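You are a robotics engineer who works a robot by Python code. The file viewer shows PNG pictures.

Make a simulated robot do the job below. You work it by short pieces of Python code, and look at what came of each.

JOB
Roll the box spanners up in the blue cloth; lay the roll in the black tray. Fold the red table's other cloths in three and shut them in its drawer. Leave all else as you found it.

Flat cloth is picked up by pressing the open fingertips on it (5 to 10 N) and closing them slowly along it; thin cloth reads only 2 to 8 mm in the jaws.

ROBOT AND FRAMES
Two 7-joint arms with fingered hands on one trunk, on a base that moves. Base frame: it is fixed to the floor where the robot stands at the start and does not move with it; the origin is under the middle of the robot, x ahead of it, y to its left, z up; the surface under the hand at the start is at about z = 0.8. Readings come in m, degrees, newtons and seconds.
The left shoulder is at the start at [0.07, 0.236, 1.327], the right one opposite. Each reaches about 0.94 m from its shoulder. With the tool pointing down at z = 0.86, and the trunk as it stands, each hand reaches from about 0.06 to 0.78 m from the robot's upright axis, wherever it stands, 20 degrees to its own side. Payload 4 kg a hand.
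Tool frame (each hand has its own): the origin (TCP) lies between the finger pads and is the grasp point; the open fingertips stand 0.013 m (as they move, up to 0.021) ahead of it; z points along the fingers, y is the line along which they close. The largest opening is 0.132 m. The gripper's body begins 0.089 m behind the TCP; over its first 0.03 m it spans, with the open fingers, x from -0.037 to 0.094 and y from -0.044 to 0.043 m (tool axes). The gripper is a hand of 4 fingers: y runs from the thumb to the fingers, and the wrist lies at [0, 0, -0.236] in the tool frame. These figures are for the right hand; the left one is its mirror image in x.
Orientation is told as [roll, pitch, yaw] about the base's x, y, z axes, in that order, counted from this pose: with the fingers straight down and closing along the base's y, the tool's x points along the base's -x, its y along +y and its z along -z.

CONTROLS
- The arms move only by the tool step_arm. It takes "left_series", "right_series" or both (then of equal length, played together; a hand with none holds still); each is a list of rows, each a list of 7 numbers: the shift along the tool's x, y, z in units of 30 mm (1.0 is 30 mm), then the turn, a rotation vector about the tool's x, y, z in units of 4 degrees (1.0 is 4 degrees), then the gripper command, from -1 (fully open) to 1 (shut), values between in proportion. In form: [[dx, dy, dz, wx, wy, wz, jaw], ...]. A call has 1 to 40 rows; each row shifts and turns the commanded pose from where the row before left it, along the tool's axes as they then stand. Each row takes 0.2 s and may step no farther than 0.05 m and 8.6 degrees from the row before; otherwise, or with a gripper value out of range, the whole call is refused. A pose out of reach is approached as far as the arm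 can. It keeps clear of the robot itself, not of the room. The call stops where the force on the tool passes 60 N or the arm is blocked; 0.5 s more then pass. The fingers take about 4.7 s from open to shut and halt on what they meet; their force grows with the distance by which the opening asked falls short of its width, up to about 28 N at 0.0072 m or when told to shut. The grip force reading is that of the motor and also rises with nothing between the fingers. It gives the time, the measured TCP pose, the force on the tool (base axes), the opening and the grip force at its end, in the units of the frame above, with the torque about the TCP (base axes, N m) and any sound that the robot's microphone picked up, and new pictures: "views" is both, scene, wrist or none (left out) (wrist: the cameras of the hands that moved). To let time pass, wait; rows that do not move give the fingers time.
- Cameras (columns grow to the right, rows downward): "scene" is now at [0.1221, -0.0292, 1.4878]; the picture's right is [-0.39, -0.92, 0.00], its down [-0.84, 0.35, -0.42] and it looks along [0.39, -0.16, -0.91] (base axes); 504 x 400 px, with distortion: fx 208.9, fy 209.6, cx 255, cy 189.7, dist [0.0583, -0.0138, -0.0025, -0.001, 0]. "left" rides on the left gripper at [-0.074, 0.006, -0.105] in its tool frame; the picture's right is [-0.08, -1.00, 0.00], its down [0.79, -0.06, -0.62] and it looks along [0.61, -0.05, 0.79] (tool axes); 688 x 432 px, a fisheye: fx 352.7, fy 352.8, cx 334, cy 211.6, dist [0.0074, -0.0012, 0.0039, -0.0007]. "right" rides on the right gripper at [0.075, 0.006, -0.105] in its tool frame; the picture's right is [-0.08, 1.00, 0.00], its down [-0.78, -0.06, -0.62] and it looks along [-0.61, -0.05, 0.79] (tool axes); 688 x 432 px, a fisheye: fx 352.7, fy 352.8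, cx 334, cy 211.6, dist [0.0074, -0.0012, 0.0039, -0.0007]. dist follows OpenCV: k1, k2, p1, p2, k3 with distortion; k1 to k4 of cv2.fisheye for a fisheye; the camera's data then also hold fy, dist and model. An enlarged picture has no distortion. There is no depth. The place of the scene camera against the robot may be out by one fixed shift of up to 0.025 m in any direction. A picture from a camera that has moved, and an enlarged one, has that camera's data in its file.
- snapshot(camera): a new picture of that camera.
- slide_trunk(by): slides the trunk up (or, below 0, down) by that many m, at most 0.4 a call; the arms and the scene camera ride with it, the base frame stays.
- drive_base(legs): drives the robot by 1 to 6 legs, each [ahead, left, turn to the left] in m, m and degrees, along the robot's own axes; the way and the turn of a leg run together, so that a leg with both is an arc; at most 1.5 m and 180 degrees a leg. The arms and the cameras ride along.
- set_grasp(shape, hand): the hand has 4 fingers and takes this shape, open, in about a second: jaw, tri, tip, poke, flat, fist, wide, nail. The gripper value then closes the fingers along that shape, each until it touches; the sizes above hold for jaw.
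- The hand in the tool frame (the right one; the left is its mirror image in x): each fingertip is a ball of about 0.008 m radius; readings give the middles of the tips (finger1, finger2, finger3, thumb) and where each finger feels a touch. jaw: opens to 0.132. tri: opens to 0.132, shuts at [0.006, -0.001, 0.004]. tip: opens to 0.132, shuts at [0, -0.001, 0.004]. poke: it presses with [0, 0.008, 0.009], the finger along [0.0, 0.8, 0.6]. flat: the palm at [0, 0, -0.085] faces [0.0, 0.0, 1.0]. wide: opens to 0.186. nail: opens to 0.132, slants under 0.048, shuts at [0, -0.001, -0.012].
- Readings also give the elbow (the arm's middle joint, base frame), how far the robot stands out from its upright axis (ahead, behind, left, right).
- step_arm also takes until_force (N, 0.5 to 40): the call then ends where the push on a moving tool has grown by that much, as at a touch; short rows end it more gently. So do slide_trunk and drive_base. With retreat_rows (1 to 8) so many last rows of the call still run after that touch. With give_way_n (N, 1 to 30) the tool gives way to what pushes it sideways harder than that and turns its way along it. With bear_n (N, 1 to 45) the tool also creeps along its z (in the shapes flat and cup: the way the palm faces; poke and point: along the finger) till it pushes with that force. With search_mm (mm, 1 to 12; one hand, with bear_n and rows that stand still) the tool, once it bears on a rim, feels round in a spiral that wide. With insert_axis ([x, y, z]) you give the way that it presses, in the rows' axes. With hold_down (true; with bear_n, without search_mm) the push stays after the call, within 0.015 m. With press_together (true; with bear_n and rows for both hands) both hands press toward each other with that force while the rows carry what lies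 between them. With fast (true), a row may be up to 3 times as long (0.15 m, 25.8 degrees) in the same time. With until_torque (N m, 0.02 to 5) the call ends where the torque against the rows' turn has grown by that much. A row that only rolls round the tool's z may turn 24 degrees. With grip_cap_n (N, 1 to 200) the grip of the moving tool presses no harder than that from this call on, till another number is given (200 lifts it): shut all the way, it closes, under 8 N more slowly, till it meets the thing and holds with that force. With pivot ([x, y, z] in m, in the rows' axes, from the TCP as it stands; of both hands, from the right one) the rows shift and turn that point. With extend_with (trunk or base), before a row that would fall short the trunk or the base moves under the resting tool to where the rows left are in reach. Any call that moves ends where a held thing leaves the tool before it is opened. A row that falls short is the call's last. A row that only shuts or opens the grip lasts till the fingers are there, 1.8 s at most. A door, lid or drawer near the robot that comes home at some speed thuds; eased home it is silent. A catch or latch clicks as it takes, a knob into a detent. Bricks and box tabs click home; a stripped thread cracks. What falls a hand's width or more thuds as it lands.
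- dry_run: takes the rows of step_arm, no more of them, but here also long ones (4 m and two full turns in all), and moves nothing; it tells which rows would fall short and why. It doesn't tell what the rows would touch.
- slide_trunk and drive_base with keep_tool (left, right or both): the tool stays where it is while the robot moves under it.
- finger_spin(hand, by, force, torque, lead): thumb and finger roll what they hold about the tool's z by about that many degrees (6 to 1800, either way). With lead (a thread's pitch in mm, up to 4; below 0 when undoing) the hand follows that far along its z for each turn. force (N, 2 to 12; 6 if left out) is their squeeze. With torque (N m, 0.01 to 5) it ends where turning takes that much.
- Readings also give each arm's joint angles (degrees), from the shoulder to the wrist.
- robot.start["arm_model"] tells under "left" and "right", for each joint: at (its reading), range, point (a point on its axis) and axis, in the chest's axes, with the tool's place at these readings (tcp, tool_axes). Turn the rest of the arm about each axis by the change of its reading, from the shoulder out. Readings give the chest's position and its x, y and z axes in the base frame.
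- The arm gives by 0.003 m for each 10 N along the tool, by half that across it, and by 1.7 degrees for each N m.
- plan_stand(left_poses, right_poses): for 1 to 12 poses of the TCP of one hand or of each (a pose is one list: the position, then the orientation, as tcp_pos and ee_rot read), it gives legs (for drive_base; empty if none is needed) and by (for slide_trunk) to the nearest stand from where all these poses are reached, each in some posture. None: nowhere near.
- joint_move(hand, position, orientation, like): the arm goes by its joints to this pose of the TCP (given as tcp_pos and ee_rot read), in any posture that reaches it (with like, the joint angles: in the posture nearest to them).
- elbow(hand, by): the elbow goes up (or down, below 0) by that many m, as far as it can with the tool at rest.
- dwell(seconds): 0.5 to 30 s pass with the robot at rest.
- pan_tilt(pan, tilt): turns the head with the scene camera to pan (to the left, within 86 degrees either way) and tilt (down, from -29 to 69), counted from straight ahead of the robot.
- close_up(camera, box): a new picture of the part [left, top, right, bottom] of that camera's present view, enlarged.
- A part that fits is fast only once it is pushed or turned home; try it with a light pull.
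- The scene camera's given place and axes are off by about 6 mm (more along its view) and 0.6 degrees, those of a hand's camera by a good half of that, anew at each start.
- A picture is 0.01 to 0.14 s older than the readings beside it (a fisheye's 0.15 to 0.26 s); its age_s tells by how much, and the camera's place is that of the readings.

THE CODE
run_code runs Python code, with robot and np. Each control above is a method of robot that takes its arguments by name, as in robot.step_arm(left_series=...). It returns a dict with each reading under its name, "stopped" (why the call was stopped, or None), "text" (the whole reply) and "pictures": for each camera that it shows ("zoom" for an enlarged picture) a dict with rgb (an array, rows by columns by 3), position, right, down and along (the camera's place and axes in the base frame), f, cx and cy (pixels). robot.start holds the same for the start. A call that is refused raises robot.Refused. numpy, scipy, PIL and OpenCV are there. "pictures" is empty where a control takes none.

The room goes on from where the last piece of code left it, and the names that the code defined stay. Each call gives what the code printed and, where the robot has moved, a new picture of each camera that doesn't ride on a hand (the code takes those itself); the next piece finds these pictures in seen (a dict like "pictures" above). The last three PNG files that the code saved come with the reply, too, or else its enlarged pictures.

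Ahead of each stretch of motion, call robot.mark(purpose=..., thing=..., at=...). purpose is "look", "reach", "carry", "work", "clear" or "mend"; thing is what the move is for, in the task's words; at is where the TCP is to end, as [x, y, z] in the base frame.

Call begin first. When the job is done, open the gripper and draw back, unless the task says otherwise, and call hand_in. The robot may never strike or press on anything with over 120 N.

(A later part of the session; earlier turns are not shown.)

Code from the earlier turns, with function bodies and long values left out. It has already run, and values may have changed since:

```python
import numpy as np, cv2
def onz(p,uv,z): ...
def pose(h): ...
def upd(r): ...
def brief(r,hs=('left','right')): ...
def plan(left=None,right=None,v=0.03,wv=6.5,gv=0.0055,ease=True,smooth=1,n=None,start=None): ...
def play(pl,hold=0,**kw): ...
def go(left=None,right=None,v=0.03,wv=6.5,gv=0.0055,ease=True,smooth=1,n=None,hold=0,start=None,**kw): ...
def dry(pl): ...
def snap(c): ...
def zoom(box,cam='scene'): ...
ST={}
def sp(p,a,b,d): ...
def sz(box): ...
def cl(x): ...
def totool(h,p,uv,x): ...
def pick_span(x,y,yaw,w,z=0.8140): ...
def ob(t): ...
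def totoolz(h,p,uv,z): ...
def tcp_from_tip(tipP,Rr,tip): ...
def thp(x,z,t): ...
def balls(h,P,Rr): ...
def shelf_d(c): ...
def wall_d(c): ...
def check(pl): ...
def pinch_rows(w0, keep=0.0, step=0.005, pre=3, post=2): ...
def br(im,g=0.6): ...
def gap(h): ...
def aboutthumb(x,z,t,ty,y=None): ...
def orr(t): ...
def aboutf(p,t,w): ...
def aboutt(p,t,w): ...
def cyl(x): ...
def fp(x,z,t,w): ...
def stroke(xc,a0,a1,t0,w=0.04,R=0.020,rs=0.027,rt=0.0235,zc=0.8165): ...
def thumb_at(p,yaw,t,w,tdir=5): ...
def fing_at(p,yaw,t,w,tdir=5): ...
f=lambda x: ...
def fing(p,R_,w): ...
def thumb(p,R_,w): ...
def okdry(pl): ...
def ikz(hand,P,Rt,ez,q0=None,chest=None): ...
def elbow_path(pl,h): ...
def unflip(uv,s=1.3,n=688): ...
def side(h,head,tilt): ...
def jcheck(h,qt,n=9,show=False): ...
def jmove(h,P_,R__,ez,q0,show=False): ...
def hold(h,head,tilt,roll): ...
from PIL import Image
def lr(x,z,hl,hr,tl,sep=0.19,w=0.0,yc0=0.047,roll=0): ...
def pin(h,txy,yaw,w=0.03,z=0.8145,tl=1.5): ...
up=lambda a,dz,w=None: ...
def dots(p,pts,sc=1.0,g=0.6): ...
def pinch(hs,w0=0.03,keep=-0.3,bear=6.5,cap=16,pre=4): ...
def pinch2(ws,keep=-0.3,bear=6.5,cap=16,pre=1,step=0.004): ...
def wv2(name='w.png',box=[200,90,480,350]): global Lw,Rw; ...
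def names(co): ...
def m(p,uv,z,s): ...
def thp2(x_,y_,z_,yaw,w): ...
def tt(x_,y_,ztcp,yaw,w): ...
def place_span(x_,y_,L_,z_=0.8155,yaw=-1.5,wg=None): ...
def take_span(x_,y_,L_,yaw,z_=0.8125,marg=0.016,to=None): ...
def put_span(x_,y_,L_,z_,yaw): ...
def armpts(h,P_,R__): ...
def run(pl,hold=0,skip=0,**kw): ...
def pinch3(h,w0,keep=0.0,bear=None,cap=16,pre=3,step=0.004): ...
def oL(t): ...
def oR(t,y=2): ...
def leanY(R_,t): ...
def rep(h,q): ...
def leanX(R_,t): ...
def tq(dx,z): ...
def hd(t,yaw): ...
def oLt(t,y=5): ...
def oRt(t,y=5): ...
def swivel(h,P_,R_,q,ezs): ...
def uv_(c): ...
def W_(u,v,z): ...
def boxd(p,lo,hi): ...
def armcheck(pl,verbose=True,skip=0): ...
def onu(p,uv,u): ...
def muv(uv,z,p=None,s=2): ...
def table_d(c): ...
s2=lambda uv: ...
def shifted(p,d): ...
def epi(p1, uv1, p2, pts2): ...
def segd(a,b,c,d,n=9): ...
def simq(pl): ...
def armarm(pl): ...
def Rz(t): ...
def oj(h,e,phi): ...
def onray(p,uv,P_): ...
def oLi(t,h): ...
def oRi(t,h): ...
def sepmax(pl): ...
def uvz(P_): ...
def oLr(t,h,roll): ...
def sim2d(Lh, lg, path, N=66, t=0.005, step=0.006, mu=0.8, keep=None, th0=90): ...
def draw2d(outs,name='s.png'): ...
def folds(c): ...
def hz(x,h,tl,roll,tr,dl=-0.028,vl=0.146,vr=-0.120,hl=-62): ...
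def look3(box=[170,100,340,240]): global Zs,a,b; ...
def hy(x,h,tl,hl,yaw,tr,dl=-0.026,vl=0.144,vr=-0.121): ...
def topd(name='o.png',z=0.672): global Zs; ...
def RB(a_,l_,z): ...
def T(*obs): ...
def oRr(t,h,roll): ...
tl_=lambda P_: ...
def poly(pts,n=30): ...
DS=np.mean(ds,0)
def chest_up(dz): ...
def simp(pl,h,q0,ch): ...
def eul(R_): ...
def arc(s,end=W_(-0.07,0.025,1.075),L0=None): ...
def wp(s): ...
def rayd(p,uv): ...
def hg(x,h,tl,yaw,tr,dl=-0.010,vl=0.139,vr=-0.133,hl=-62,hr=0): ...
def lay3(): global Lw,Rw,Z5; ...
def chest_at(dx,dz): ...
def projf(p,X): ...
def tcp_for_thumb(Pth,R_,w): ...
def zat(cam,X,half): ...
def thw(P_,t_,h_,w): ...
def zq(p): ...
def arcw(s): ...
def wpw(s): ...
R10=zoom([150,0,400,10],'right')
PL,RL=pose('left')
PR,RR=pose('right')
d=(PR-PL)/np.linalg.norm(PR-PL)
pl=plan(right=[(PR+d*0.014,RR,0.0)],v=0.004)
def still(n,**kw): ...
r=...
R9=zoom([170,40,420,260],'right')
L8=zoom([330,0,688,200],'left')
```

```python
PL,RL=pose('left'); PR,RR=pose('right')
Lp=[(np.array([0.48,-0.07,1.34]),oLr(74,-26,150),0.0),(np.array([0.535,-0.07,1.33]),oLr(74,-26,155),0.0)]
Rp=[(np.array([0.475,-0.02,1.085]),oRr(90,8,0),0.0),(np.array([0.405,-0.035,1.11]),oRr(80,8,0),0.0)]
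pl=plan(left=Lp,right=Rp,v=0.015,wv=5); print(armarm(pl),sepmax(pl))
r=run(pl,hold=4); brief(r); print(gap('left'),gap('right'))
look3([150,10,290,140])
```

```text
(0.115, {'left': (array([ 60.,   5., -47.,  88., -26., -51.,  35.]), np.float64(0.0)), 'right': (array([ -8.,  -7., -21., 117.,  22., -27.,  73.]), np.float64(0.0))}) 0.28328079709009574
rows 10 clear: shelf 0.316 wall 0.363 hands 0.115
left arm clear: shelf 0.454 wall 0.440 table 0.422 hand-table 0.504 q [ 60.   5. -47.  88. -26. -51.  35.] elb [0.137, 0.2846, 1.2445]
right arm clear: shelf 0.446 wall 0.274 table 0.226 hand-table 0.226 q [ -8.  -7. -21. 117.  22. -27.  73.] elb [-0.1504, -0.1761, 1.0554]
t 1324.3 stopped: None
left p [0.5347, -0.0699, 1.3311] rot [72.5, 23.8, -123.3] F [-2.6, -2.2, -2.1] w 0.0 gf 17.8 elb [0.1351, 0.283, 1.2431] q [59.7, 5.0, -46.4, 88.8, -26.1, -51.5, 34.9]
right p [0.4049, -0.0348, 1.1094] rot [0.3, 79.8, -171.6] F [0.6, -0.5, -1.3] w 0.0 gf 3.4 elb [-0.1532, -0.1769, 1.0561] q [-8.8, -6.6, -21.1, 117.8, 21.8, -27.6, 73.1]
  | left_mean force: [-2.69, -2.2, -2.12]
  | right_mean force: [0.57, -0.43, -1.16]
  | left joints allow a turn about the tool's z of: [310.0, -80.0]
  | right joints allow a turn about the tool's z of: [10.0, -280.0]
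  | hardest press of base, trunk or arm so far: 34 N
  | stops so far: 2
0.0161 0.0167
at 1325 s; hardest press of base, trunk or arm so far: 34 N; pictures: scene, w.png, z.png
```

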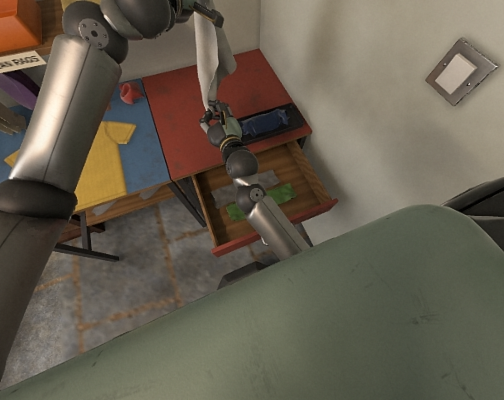

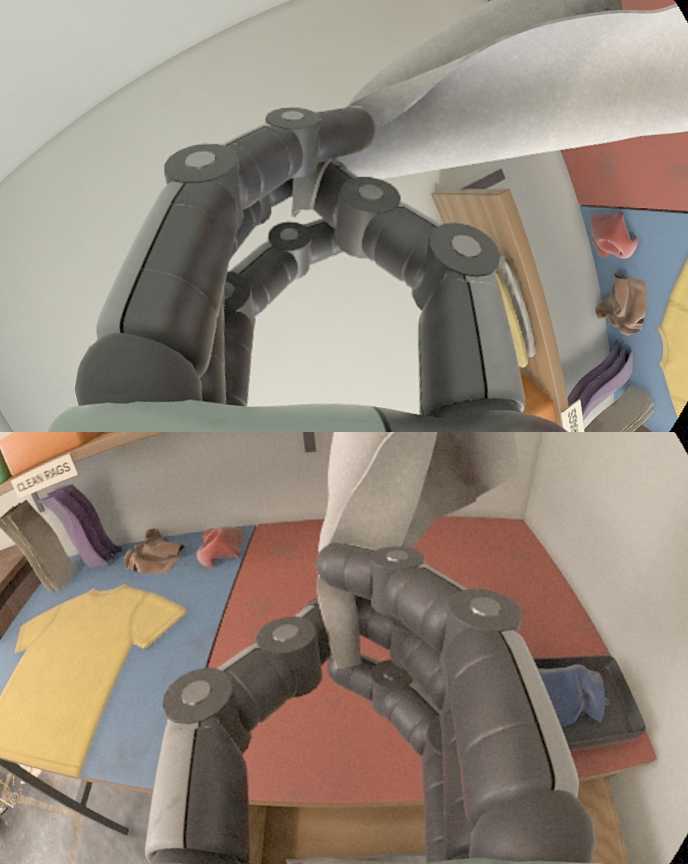

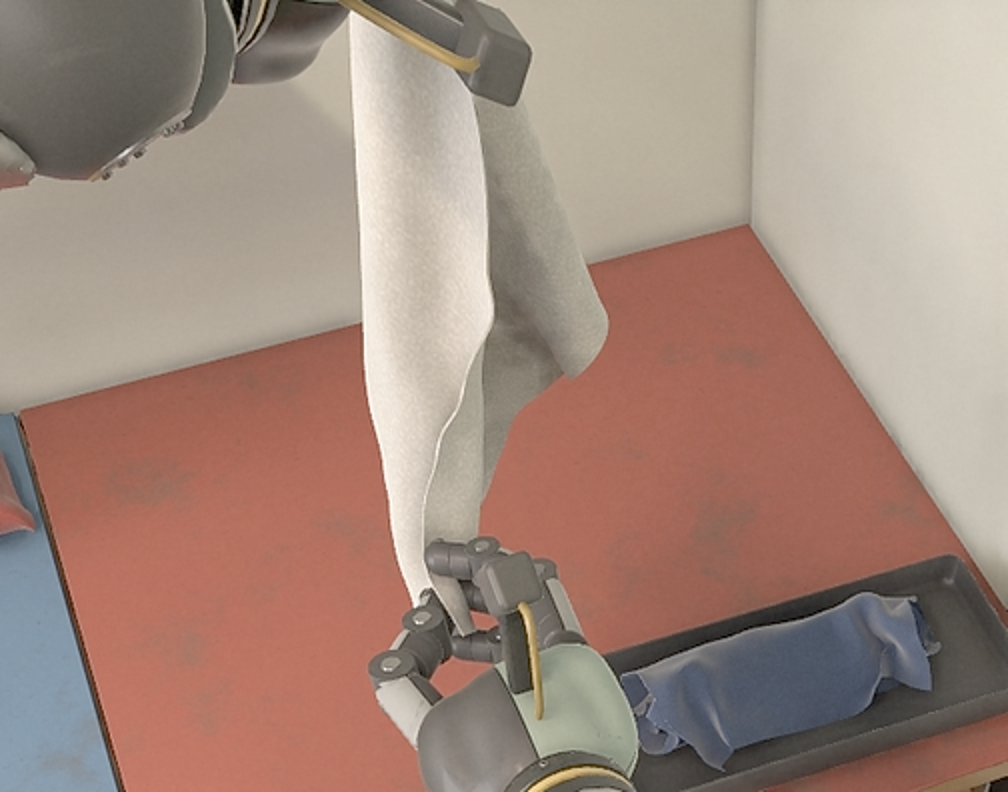

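```python
r=still(4,grip_cap_n=18); print(ST['right_finger_force'],gap('right'))
R9=zoom([270,110,420,260],'right'); L8=zoom([260,130,400,260],'left')
Image.fromarray(np.hstack([br(R9['rgb']),br(L8['rgb'])])).save('w.png')
Lp=[(np.array([0.545,0.0,1.285]),oLr(70,-26,163),0.0),(np.array([0.485,0.03,1.21]),oLr(64,-25,172),0.0),(W_(-0.075,0.178,1.08),oLr(54,-24,178),0.0)]
Rp=[(np.array([0.385,-0.105,1.115]),oRr(76,7,-25),0.0),(np.array([0.38,-0.18,1.11]),oRr(68,4,-55),0.0),(W_(-0.075,-0.097,1.08),oRr(53,0,-90),0.0)]
pl=plan(left=Lp,right=Rp,v=0.025,wv=6)
print(check(pl),armarm(pl),sepmax(pl),okdry(pl)); armcheck(pl); print(np.round(np.hstack([elbow_path(pl,'right'),elbow_path(pl,'left')]),2))
```

```text
18.7 0.014
rows 18 clear: shelf 0.309 wall 0.195 hands 0.096
(np.float64(0.30915401557017064), np.float64(0.19518465263134932), np.float64(0.09642425199713978)) (0.096, {'left': (array([ 24.,  22., -42., 117., -30., -63.,  54.]), np.float64(0.0)), 'right': (array([ -5.,  25.,   4., 128., -31., -67.,  52.]), np.float64(0.0))}) 0.27499999999999997 True
left arm clear: shelf 0.426 wall 0.440 table 0.369 hand-table 0.284 q [ 24.  22. -42. 117. -30. -63.  55.] elb [-0.0316, 0.3689, 1.1069]
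right arm clear: shelf 0.543 wall 0.092 table 0.284 hand-table 0.285 q [ -5.  23.   4. 128. -31. -67.  50.] elb [-0.1046, -0.3632, 1.0807]
[[-0.15 -0.18  1.06  0.14  0.28  1.24]
 [-0.15 -0.21  1.05  0.12  0.3   1.23]
 [-0.16 -0.26  1.05  0.1   0.32  1.2 ]
 [-0.15 -0.31  1.06  0.07  0.33  1.16]
 [-0.14 -0.35  1.08  0.03  0.34  1.14]
 [-0.12 -0.37  1.08 -0.    0.36  1.12]
 [-0.11 -0.36  1.08 -0.03  0.37  1.11]]
at 1329 s; hardest press of base, trunk or arm so far: 34 N; pictures: scene, w.png
```

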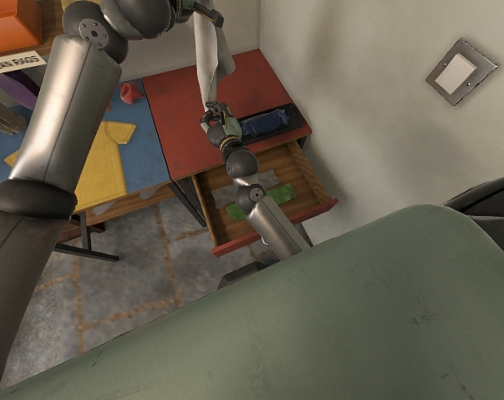

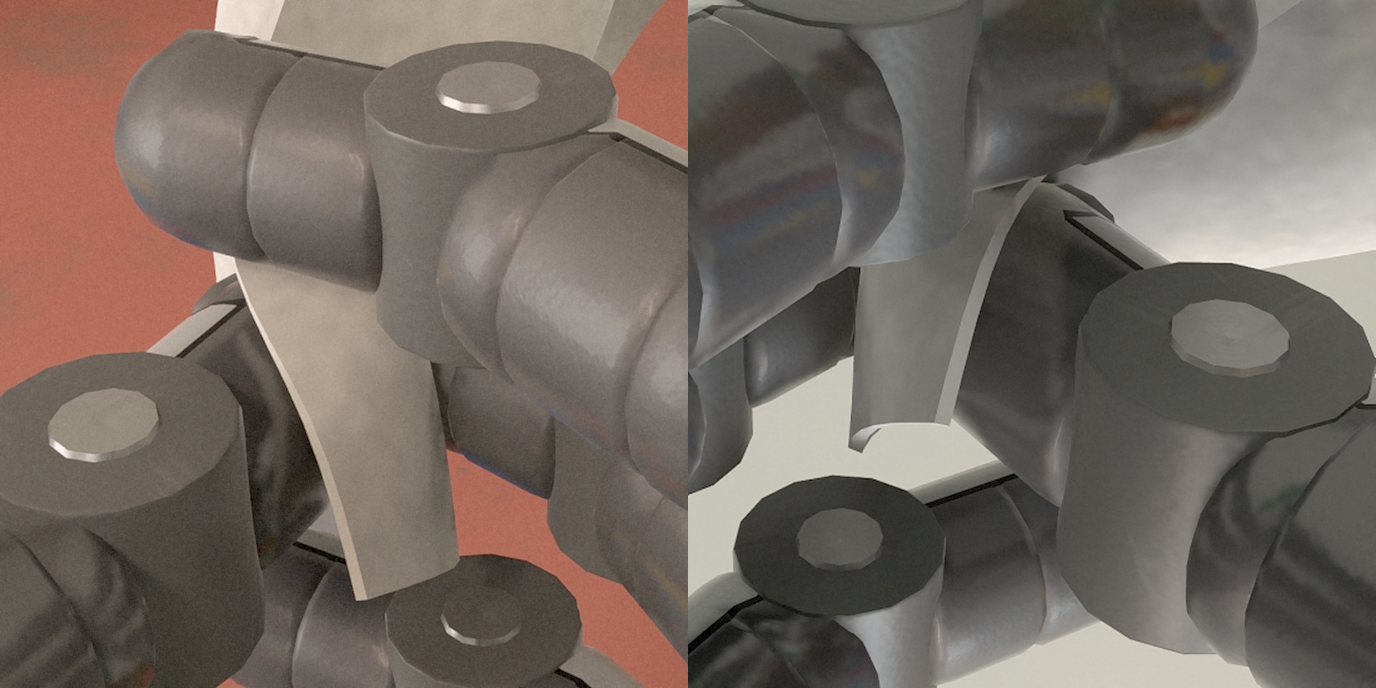

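```python
robot.mark(purpose='carry',thing='white cloth',at=Rp[-1][0].tolist())
r=run(pl,hold=4); brief(r); print(gap('left'),gap('right'))
look3([170,80,320,200])
```

```text
rows 18 clear: shelf 0.309 wall 0.195 hands 0.096
left arm clear: shelf 0.426 wall 0.440 table 0.369 hand-table 0.284 q [ 24.  22. -42. 117. -30. -63.  55.] elb [-0.0316, 0.3689, 1.1069]
right arm clear: shelf 0.543 wall 0.092 table 0.284 hand-table 0.285 q [ -5.  23.   4. 128. -31. -67.  50.] elb [-0.1046, -0.3632, 1.0807]
t 1334.3 stopped: None
left p [0.3545, 0.0331, 1.0799] rot [54.1, 1.8, -115.2] F [-2.4, -1.5, -2.0] w 0.0 gf 18.1 elb [-0.034, 0.3701, 1.1071] q [23.5, 22.2, -42.7, 117.7, -29.2, -62.9, 54.1]
right p [0.3804, -0.241, 1.0794] rot [53.0, 0.0, -90.0] F [0.3, -0.2, 0.3] w 0.0 gf 18.5 elb [-0.1041, -0.3789, 1.0878] q [-5.0, 26.2, 3.3, 128.6, -31.6, -67.0, 53.6]
  | left_mean force: [-2.38, -1.33, -1.85]
  | right_mean force: [0.24, -0.04, 0.14]
  | left joints allow a turn about the tool's z of: [320.0, -100.0]
  | right joints allow a turn about the tool's z of: [90.0, -280.0]
  | hardest press of base, trunk or arm so far: 34 N
  | stops so far: 2
0.0169 0.0127
at 1335 s; hardest press of base, trunk or arm so far: 34 N; pictures: scene, w.png, z.png
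```

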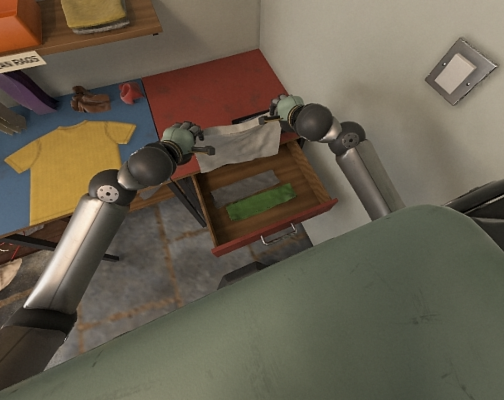

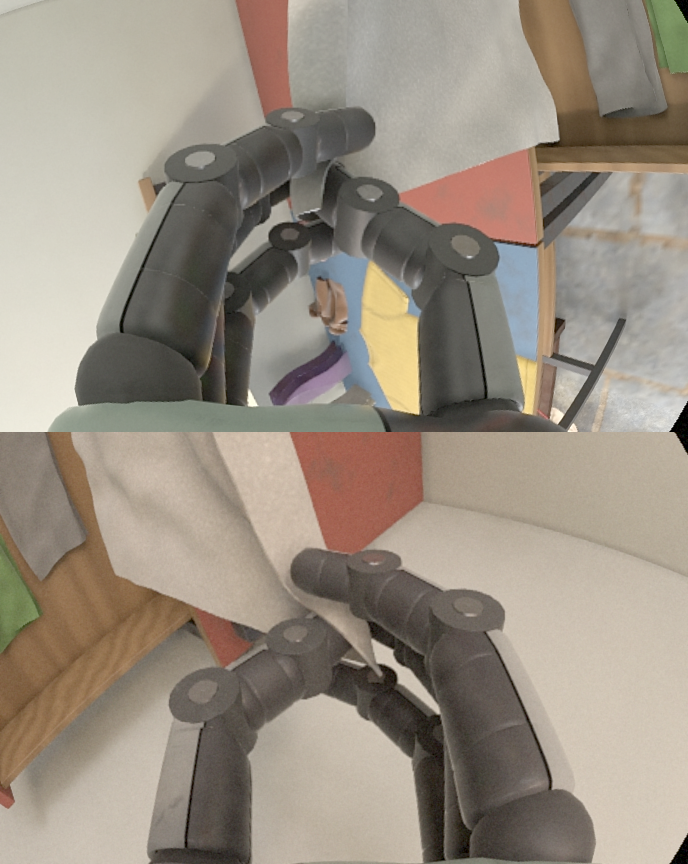

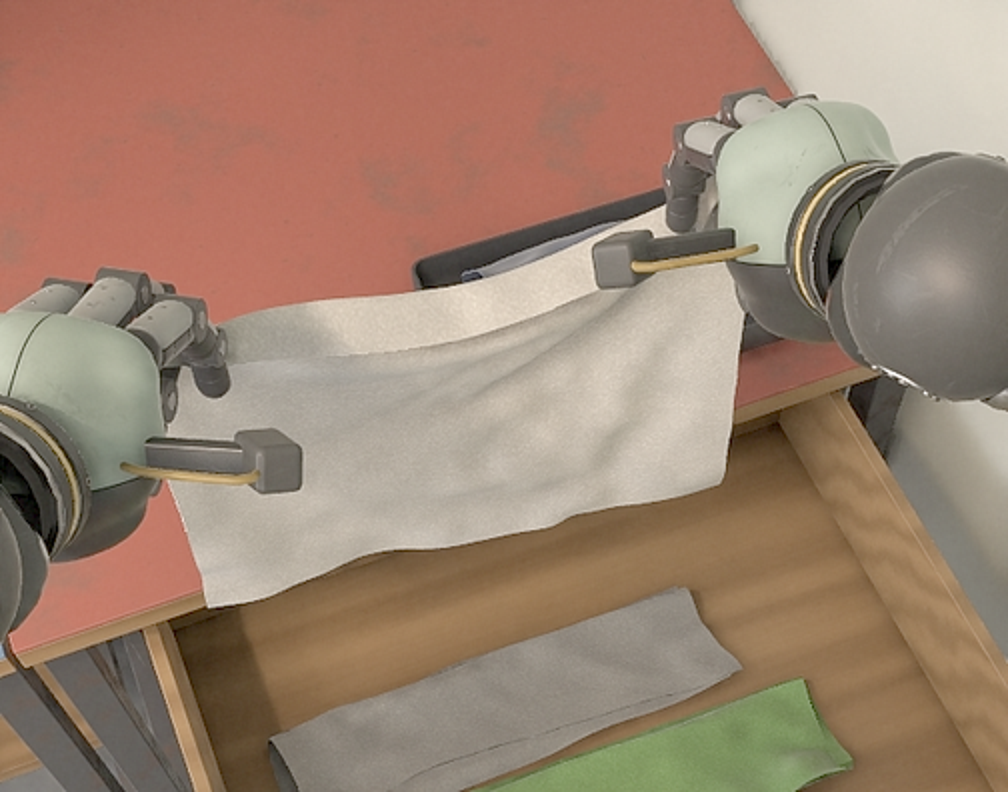

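```python
r=robot.dwell(seconds=1.0); upd(r)
Lw=zoom([400,0,688,200],'left'); Rw=zoom([0,0,260,220],'right'); Z5=zoom([190,115,295,185],'scene')
Image.fromarray(np.hstack([br(Lw['rgb']),br(Rw['rgb'])])).save('w.png'); Image.fromarray(br(Z5['rgb'])).resize((1008,792)).save('z2.png')
```

```text
at 1338 s; hardest press of base, trunk or arm so far: 34 N; pictures: scene, w.png, z2.png
```

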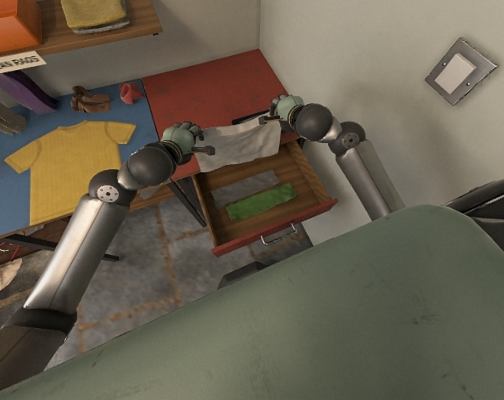

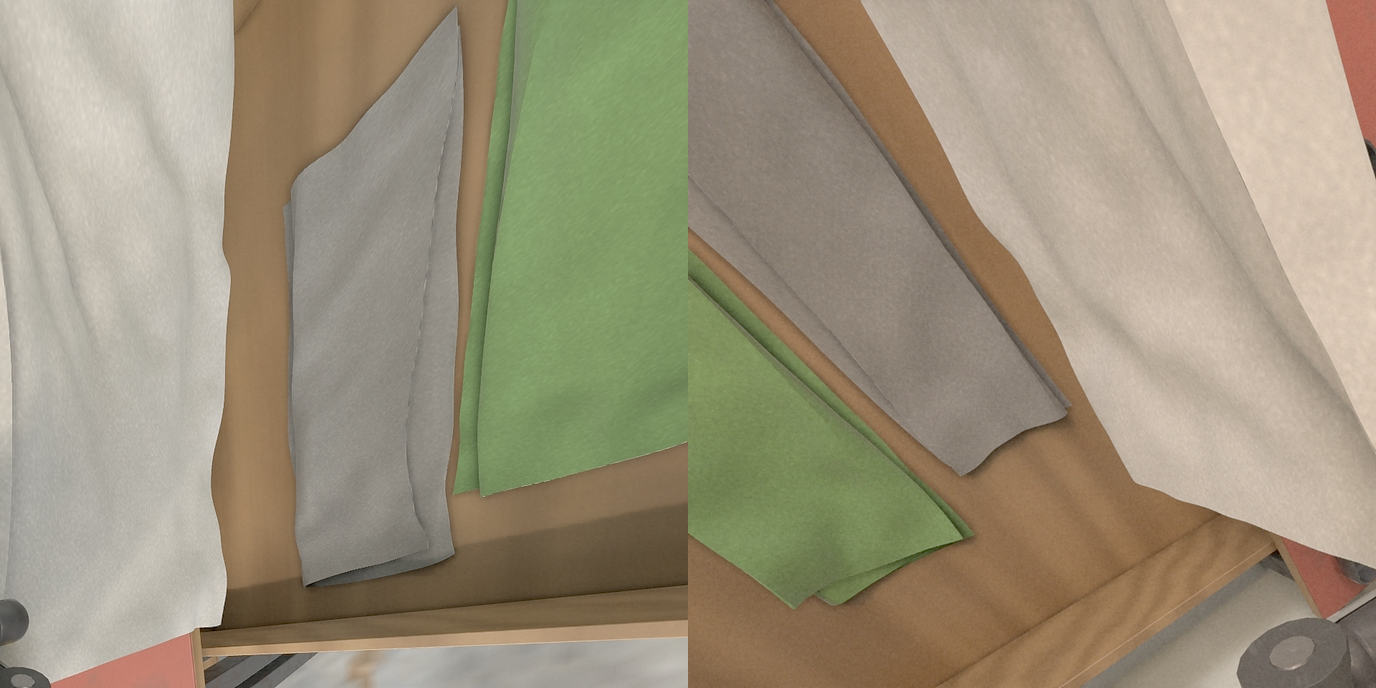

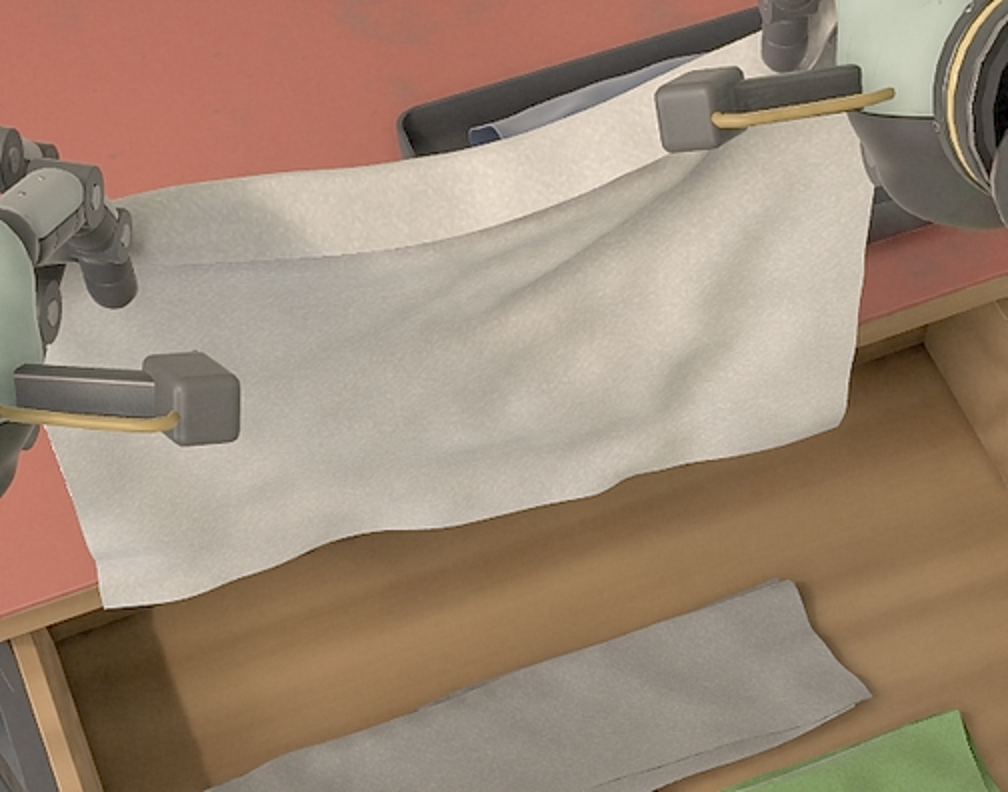

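```python
Z5c=shifted(Z5,DS)
print('BL',T((Z5c,(52,304)),(Lw,(221,625))),'BR',T((Z5c,(421,212)),(Rw,(448,483))))
print('grey right near',T((Lw,(456,7)),(Rw,(273,475))),T((Z5c,(435.5,350)),(Rw,(273,475))),'grey right far',T((Z5c,(396,290)),(Rw,(381,408))))
lb=poly([(221,625),(227,580),(212,485),(230,270),(223,240),(234,100),(233,0)])
for p in [(190,598),(350,537),(450,526),(600,492)]:
    X=epi(Z5c,(p[0]/2,p[1]/2),Lw,lb); print(p,uvz(np.array(X[0])),X[1:])
rb=poly([(172,0),(260,160),(285,210),(330,262),(400,390),(448,483)])
for p in [(450,526),(600,492),(740,455)]:
    X=epi(Z5c,(p[0]/2,p[1]/2),Rw,rb); print(p,uvz(np.array(X[0])),X[1:])
print('grey L corners',[uvz(onz(Lw,p,0.672)) for p in [(305,585),(454,553)]],'green L',uvz(onz(Lw,(454,494),0.67)),'green R',[uvz(onz(Rw,p,0.67)) for p in [(285,537),(107,608)]])
print(uvz(pose('left')[0]),uvz(pose('right')[0]))
```

```text
BL (array([-0.059,  0.205,  0.856]), 0.0034) BR (array([-0.087, -0.116,  0.855]), 0.0045)
grey right near (array([-0.138, -0.131,  0.668]), 0.0003) (array([-0.138, -0.127,  0.674]), 0.0029) grey right far (array([-0.057, -0.116,  0.672]), 0.0004)
(190, 598) [-0.068  0.174  0.861] (0.0, array([226., 587.]))
(350, 537) [-0.065  0.104  0.86 ] (0.0, array([212., 485.]))
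(450, 526) [-0.064  0.061  0.842] (0.0, array([218., 418.]))
(600, 492) [-0.082 -0.001  0.858] (0.0, array([230., 272.]))
(450, 526) [-0.06   0.056  0.828] (0.0052, array([172.,   0.]))
(600, 492) [-0.076 -0.003  0.848] (0.0, array([282., 203.]))
(740, 455) [-0.076 -0.069  0.839] (0.0, array([392., 375.]))
grey L corners [array([-0.062,  0.202,  0.672]), array([-0.152,  0.197,  0.672])] green L [-0.15   0.152  0.67 ] green R [array([-0.16, -0.17,  0.67]), array([-0.249, -0.164,  0.67 ])]
[-0.075  0.178  1.08 ] [-0.076 -0.098  1.079]
at 1338 s; hardest press of base, trunk or arm so far: 34 N; pictures: none, as the robot has not moved
```

```python
U0=-0.062; ZW=0.674
def hw(x,h,t,dul=-0.006,vl=0.174,vr=-0.104,dl=0.0):
    return (W_(U0-x+dul,vl,ZW+h+dl),oLr(t,-16,180),0.0),(W_(U0-x,vr,ZW+h),oRi(t,0),0.0)
S0=[hw(0.004,0.30,50),hw(0.0,0.236,47)]
S1=[hw(0.012,0.216,46),hw(0.045,0.188,44),hw(0.094,0.152,42)]
S2=[hw(0.056,0.122,41,dul=-0.003),hw(0.022,0.090,40,dul=-0.002),hw(0.002,0.066,39,dul=0)]
S3=[hw(0.032,0.052,35,dul=0),hw(0.058,0.031,31,dul=0)]
for S in (S0,S0+S1,S0+S1+S2+S3):
    pl=plan(left=[w[0] for w in S],right=[w[1] for w in S],v=0.024)
    print(check(pl),armarm(pl),okdry(pl)); armcheck(pl)
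print(np.round(np.hstack([elbow_path(pl,'right'),elbow_path(pl,'left')]),2))
```

```text
rows 10 clear: shelf 0.440 wall 0.187 hands 0.113
(np.float64(0.4404127431761789), np.float64(0.18747529831978066), np.float64(0.11340156046723521)) (0.113, {'left': (array([ 26.,  21., -65.,  95.,   3., -54.,  47.]), np.float64(0.0)), 'right': (array([ -6.,  31., -14., 105.,  -3., -50.,  40.]), np.float64(0.0))}) True
left arm clear: shelf 0.526 wall 0.492 table 0.234 hand-table 0.129 q [ 26.  21. -65.  95.   3. -54.  47.] elb [-0.0261, 0.3589, 1.1059]
right arm clear: shelf 0.579 wall 0.058 table 0.228 hand-table 0.128 q [ -6.  30. -14. 105.  -3. -50.  39.] elb [-0.1059, -0.3928, 1.0946]
rows 15 clear: shelf 0.440 wall 0.187 hands 0.112
(np.float64(0.440398911629917), np.float64(0.18681927818695082), np.float64(0.11168813056320229)) (0.112, {'left': (array([ 20.,  23., -76.,  94.,  17., -52.,  44.]), np.float64(0.0)), 'right': (array([-17.,  32., -18., 105.,   5., -43.,  38.]), np.float64(0.0))}) True
left arm clear: shelf 0.528 wall 0.494 table 0.154 hand-table 0.077 q [ 21.  23. -76.  94.  17. -52.  44.] elb [-0.062, 0.3611, 1.0914]
right arm clear: shelf 0.581 wall 0.057 table 0.153 hand-table 0.119 q [-18.  32. -17. 105.   4. -43.  37.] elb [-0.1677, -0.4048, 1.1041]
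rows 23 clear: shelf 0.440 wall 0.185 hands 0.106
(np.float64(0.44039088573129725), np.float64(0.18519467557716057), np.float64(0.10614934277784122)) (0.106, {'left': (array([ 23.,   8., -67.,  61.,  -3., -40.,  50.]), np.float64(0.0)), 'right': (array([ -1.,  23., -20.,  75.,  -6., -38.,  38.]), np.float64(0.0))}) True
left arm clear: shelf 0.529 wall 0.494 table 0.066 hand-table 0.014 q [ 23.   8. -67.  61.  -3. -40.  50.] elb [-0.0279, 0.2801, 1.0853]
right arm clear: shelf 0.582 wall 0.057 table 0.097 hand-table 0.042 q [ -1.  23. -19.  75.  -6. -38.  38.] elb [-0.0885, -0.3468, 1.075]
[[-0.1  -0.38  1.09 -0.03  0.37  1.11]
 [-0.11 -0.4   1.1  -0.03  0.38  1.11]
 [-0.11 -0.4   1.1  -0.02  0.37  1.11]
 [-0.11 -0.39  1.09 -0.03  0.36  1.1 ]
 [-0.15 -0.4   1.1  -0.05  0.36  1.1 ]
 [-0.15 -0.39  1.09 -0.05  0.35  1.09]
 [-0.1  -0.36  1.08 -0.03  0.31  1.09]
 [-0.08 -0.35  1.08 -0.02  0.29  1.09]]
at 1342 s; hardest press of base, trunk or arm so far: 34 N; pictures: scene
```

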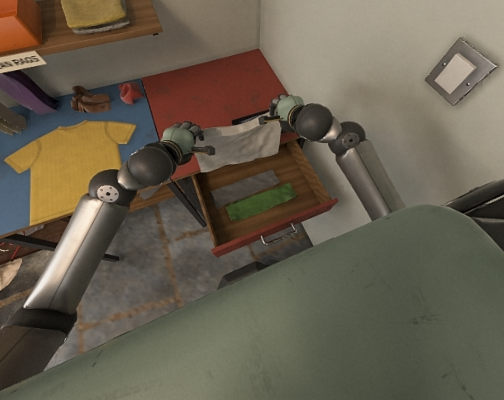

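```python
def hw(x,h,t,dul=-0.006,vl=0.165,vr=-0.113,dl=0.0):
    return (W_(U0-x+dul,vl,ZW+h+dl),oLr(t,-12,180),0.0),(W_(U0-x,vr,ZW+h),oRi(t,0),0.0)
S=[hw(0.004,0.30,50),hw(0.0,0.236,47)]
pl=plan(left=[w[0] for w in S],right=[w[1] for w in S],v=0.02)
robot.mark(purpose='work',thing='white cloth',at=S[-1][1][0].tolist())
r=run(pl,hold=4); brief(r); print(gap('left'),gap('right'))
def lay3(box=[195,125,315,220]):
    global Lw,Rw,Z5
    Lw=zoom([380,0,688,220],'left'); Rw=zoom([0,0,300,240],'right')
    Image.fromarray(np.hstack([br(Lw['rgb']),br(Rw['rgb'])])).save('w.png')
    Z5=zoom(box,'scene'); Image.fromarray(br(Z5['rgb'])).resize((1008,792)).save('z2.png')
lay3()
```

```text
rows 11 clear: shelf 0.441 wall 0.178 hands 0.106
left arm clear: shelf 0.529 wall 0.475 table 0.229 hand-table 0.130 q [ 29.  20. -71.  94.   9. -57.  50.] elb [-0.01, 0.3503, 1.1113]
right arm clear: shelf 0.583 wall 0.058 table 0.229 hand-table 0.128 q [ -6.  30. -12. 105.  -5. -49.  39.] elb [-0.1086, -0.3932, 1.0947]
t 1345.5 stopped: None
left p [0.3633, 0.0222, 0.9102] rot [47.0, 0.1, -101.7] F [-2.6, -1.1, -1.6] w 0.0 gf 18.2 elb [-0.0131, 0.3509, 1.1101] q [28.7, 19.8, -70.4, 94.6, 10.1, -57.8, 48.8]
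right p [0.3964, -0.2554, 0.9101] rot [47.2, -0.1, -90.2] F [-0.1, -0.2, 0.7] w 0.0 gf 17.6 elb [-0.109, -0.398, 1.098] q [-6.3, 31.1, -13.3, 105.7, -4.2, -49.0, 40.0]
  | left_mean force: [-2.51, -1.11, -1.57]
  | right_mean force: [0.03, -0.14, 0.58]
  | left joints allow a turn about the tool's z of: [330.0, -110.0]
  | right joints allow a turn about the tool's z of: [110.0, -290.0]
  | hardest press of base, trunk or arm so far: 34 N
  | stops so far: 2
0.0169 0.0147
at 1346 s; hardest press of base, trunk or arm so far: 34 N; pictures: scene, w.png, z2.png
```

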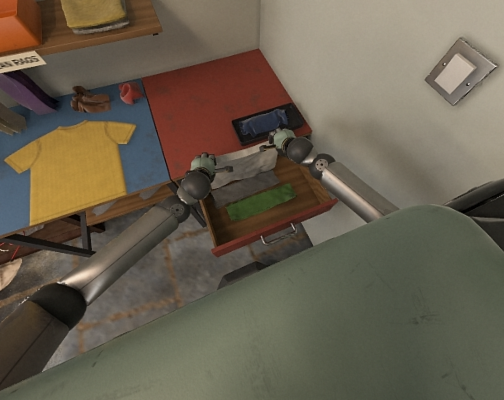

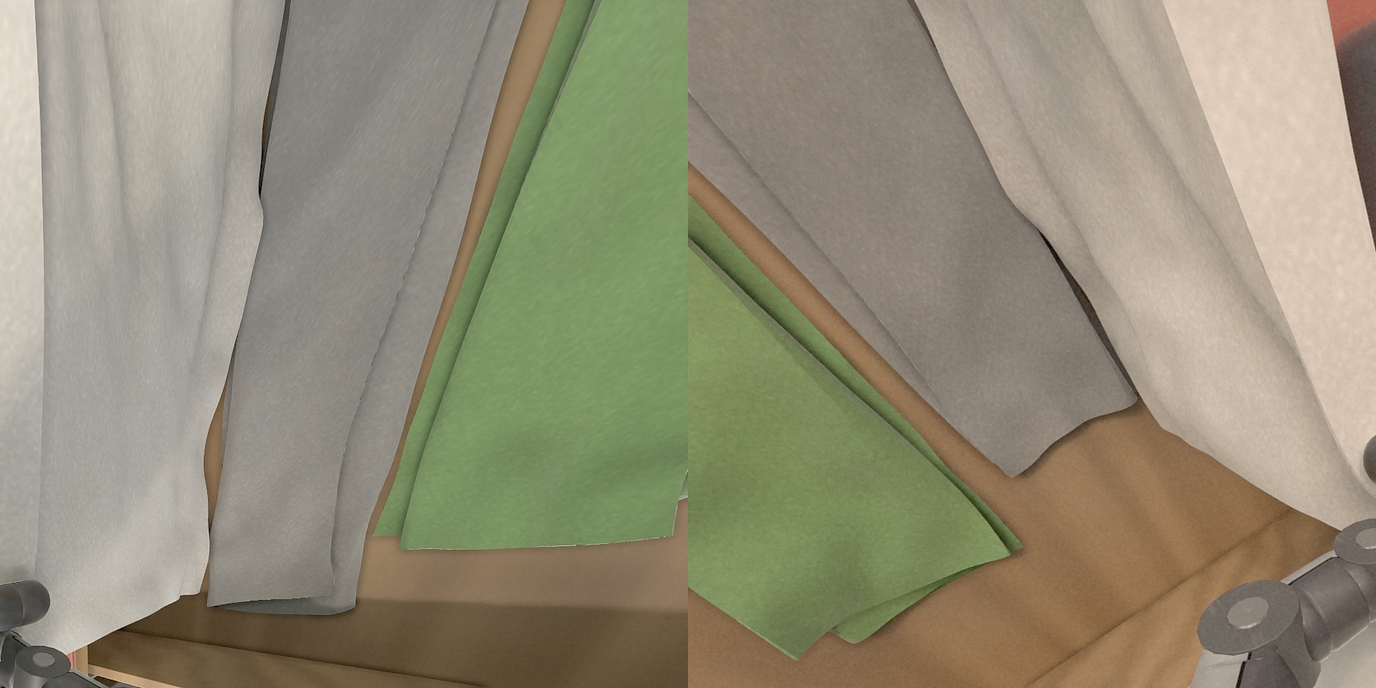

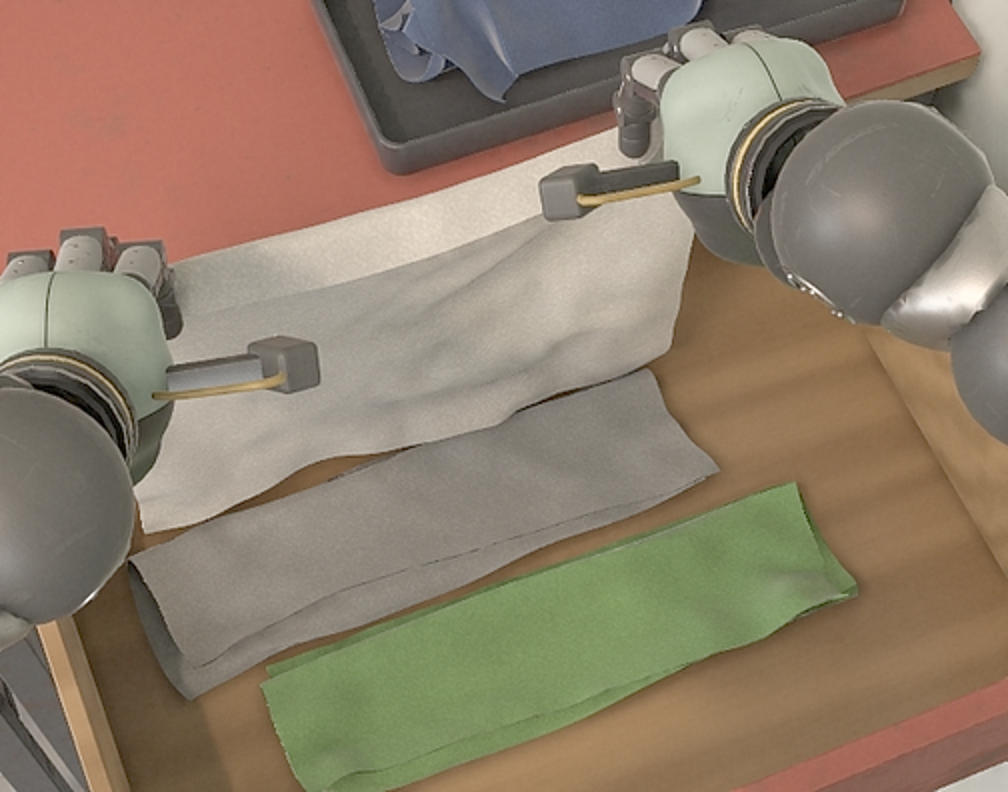

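```python
S=[hw(0.024,0.226,46),hw(0.055,0.194,44),hw(0.098,0.152,42)]
pl=plan(left=[w[0] for w in S],right=[w[1] for w in S],v=0.013)
robot.mark(purpose='work',thing='white cloth',at=S[-1][1][0].tolist())
r=run(pl,hold=2); brief(r); print(gap('left'),gap('right')); lay3([195,140,315,235])
```

```text
rows 13 clear: shelf 0.459 wall 0.178 hands 0.105
left arm clear: shelf 0.529 wall 0.486 table 0.152 hand-table 0.082 q [ 24.  21. -83.  93.  23. -56.  48.] elb [-0.0448, 0.3503, 1.0944]
right arm clear: shelf 0.583 wall 0.058 table 0.152 hand-table 0.117 q [-19.  32. -16. 105.   3. -42.  38.] elb [-0.1718, -0.4099, 1.1076]
t 1350.1 stopped: None
left p [0.2647, 0.0115, 0.8268] rot [41.6, -0.2, -102.4] F [-2.5, -0.8, -1.6] w 0.0 gf 17.3 elb [-0.0461, 0.3541, 1.095] q [23.7, 21.2, -82.3, 94.0, 21.6, -56.5, 47.8]
right p [0.2979, -0.2634, 0.8264] rot [42.3, 0.3, -89.9] F [0.3, -0.2, 0.7] w 0.0 gf 18.1 elb [-0.174, -0.4109, 1.1088] q [-19.0, 32.6, -16.0, 105.5, 3.6, -41.6, 38.1]
  | left_mean force: [-2.5, -0.99, -1.56]
  | right_mean force: [0.07, -0.28, 0.81]
  | left joints allow a turn about the tool's z of: [330.0, -140.0]
  | right joints allow a turn about the tool's z of: [120.0, -280.0]
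  | hardest press of base, trunk or arm so far: 34 N
  | stops so far: 2
0.0169 0.0147
at 1350 s; hardest press of base, trunk or arm so far: 34 N; pictures: scene, w.png, z2.png
```

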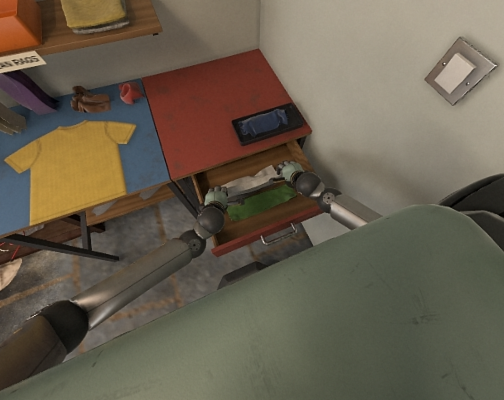

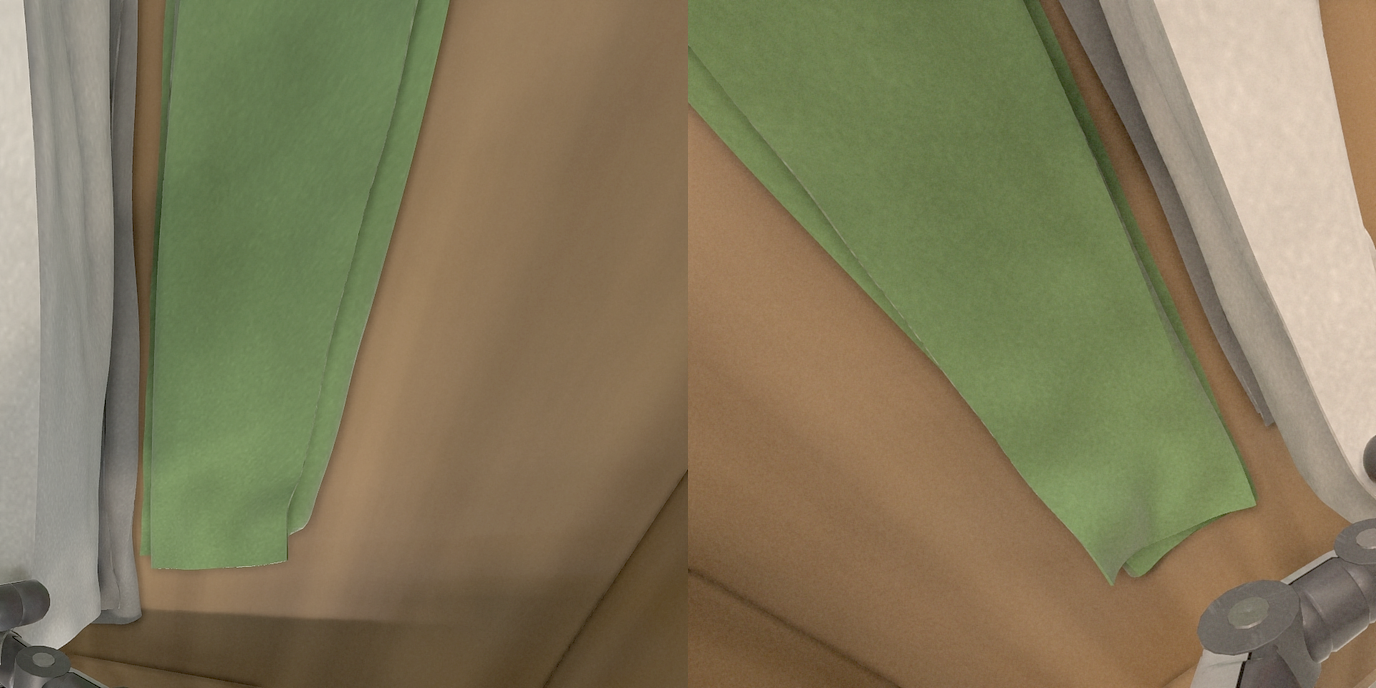

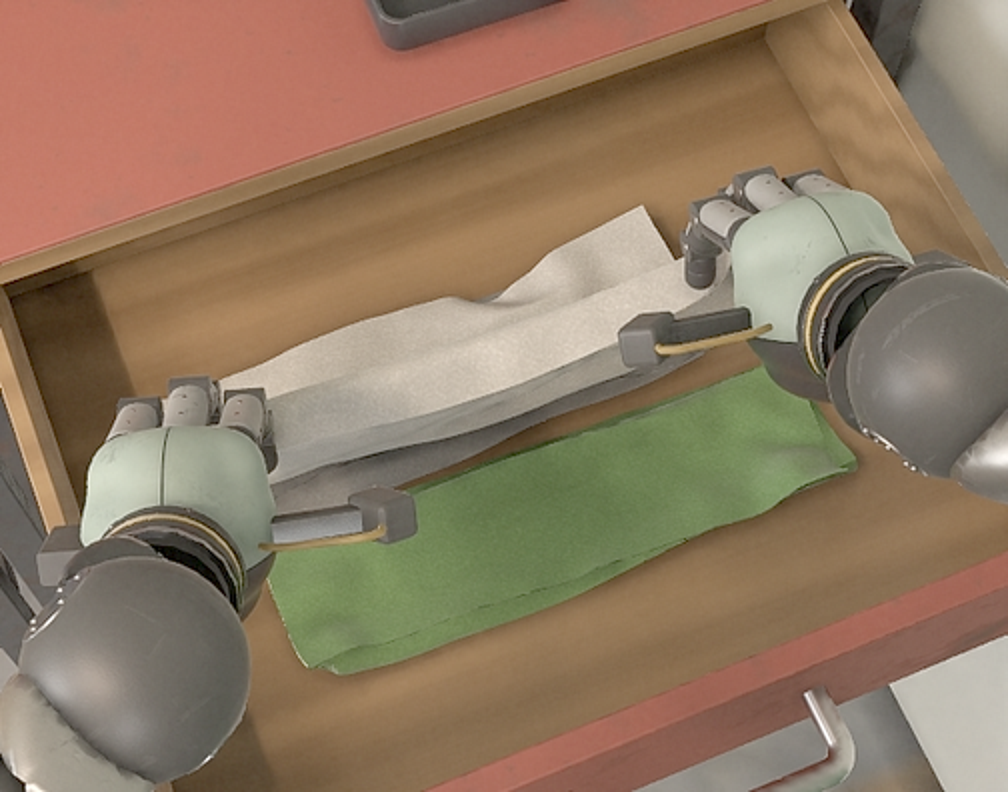

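```python
Z5c=shifted(Z5,DS)
print('far edge S',[uvz(onz(Z5c,(p[0]/2,p[1]/2),0.675)).tolist() for p in [(222,378),(330,330),(445,297),(490,301),(550,252),(642,206)]])
print('bend S',[uvz(onz(Z5c,(p[0]/2,p[1]/2),0.683)).tolist() for p in [(280,482),(380,453),(500,420),(600,385)]])
print('bend L',[uvz(onz(Lw,p,0.683)).tolist() for p in [(100,612),(103,450),(113,250),(108,20)]])
print('bend R',[uvz(onz(Rw,(p[0]-688,p[1]),0.683)).tolist() for p in [(1100,5),(1170,165),(1240,335),(1290,450),(1320,500)]])
print('grey near S',[uvz(onz(Z5c,(p[0]/2,p[1]/2),0.67)).tolist() for p in [(400,485),(520,432),(620,395)]])
```

```text
far edge S [[-0.047, 0.148, 0.675], [-0.041, 0.08, 0.675], [-0.046, 0.01, 0.675], [-0.058, -0.013, 0.675], [-0.041, -0.059, 0.675], [-0.033, -0.122, 0.675]]
bend S [[-0.124, 0.139, 0.683], [-0.129, 0.082, 0.683], [-0.135, 0.012, 0.683], [-0.137, -0.049, 0.683]]
bend L [[-0.128, 0.188, 0.683], [-0.134, 0.08, 0.683], [-0.143, -0.003, 0.683], [-0.142, -0.07, 0.683]]
bend R [[-0.14, 0.02, 0.683], [-0.138, -0.019, 0.683], [-0.137, -0.08, 0.683], [-0.134, -0.142, 0.683], [-0.127, -0.182, 0.683]]
grey near S [[-0.146, 0.077, 0.67], [-0.141, 0.002, 0.67], [-0.141, -0.06, 0.67]]
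at 1350 s; hardest press of base, trunk or arm so far: 34 N; pictures: none, as the robot has not moved
```

```python
U0=-0.046
S=[hw(0.075,0.138,41,dul=-0.003),hw(0.032,0.105,40,dul=-0.002),hw(0.002,0.064,39,dul=-0.002)]
pl=plan(left=[w[0] for w in S],right=[w[1] for w in S],v=0.014)
robot.mark(purpose='work',thing='white cloth',at=S[-1][1][0].tolist())
r=run(pl,hold=2); brief(r); print(gap('left'),gap('right')); lay3([195,140,315,235])
```

```text
rows 13 clear: shelf 0.514 wall 0.177 hands 0.103
left arm clear: shelf 0.534 wall 0.485 table 0.086 hand-table 0.027 q [ 29.   5. -70.  54.   3. -36.  54.] elb [0.0035, 0.2631, 1.1006]
right arm clear: shelf 0.591 wall 0.057 table 0.117 hand-table 0.026 q [  6.  22. -21.  70.  -3. -33.  36.] elb [-0.0518, -0.3394, 1.0781]
t 1353.5 stopped: None
left p [0.3813, 0.0239, 0.7382] rot [39.2, 0.0, -101.9] F [-2.5, -0.9, -1.5] w 0.0 gf 18.4 elb [0.001, 0.2668, 1.0992] q [28.6, 5.7, -70.1, 55.3, 3.7, -36.1, 53.0]
right p [0.4088, -0.2539, 0.7372] rot [38.8, 0.0, -89.8] F [-0.2, 0.1, 1.1] w 0.0 gf 17.1 elb [-0.0548, -0.3401, 1.078] q [4.8, 22.2, -20.3, 70.7, -2.9, -32.9, 35.2]
  | left_mean force: [-2.49, -0.67, -1.62]
  | right_mean force: [0.02, -0.02, 0.85]
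  | left joints allow a turn about the tool's z of: [310.0, -80.0]
  | right joints allow a turn about the tool's z of: [120.0, -310.0]
  | hardest press of base, trunk or arm so far: 34 N
  | stops so far: 2
0.0169 0.0147
at 1354 s; hardest press of base, trunk or arm so far: 34 N; pictures: scene, w.png, z2.png
```

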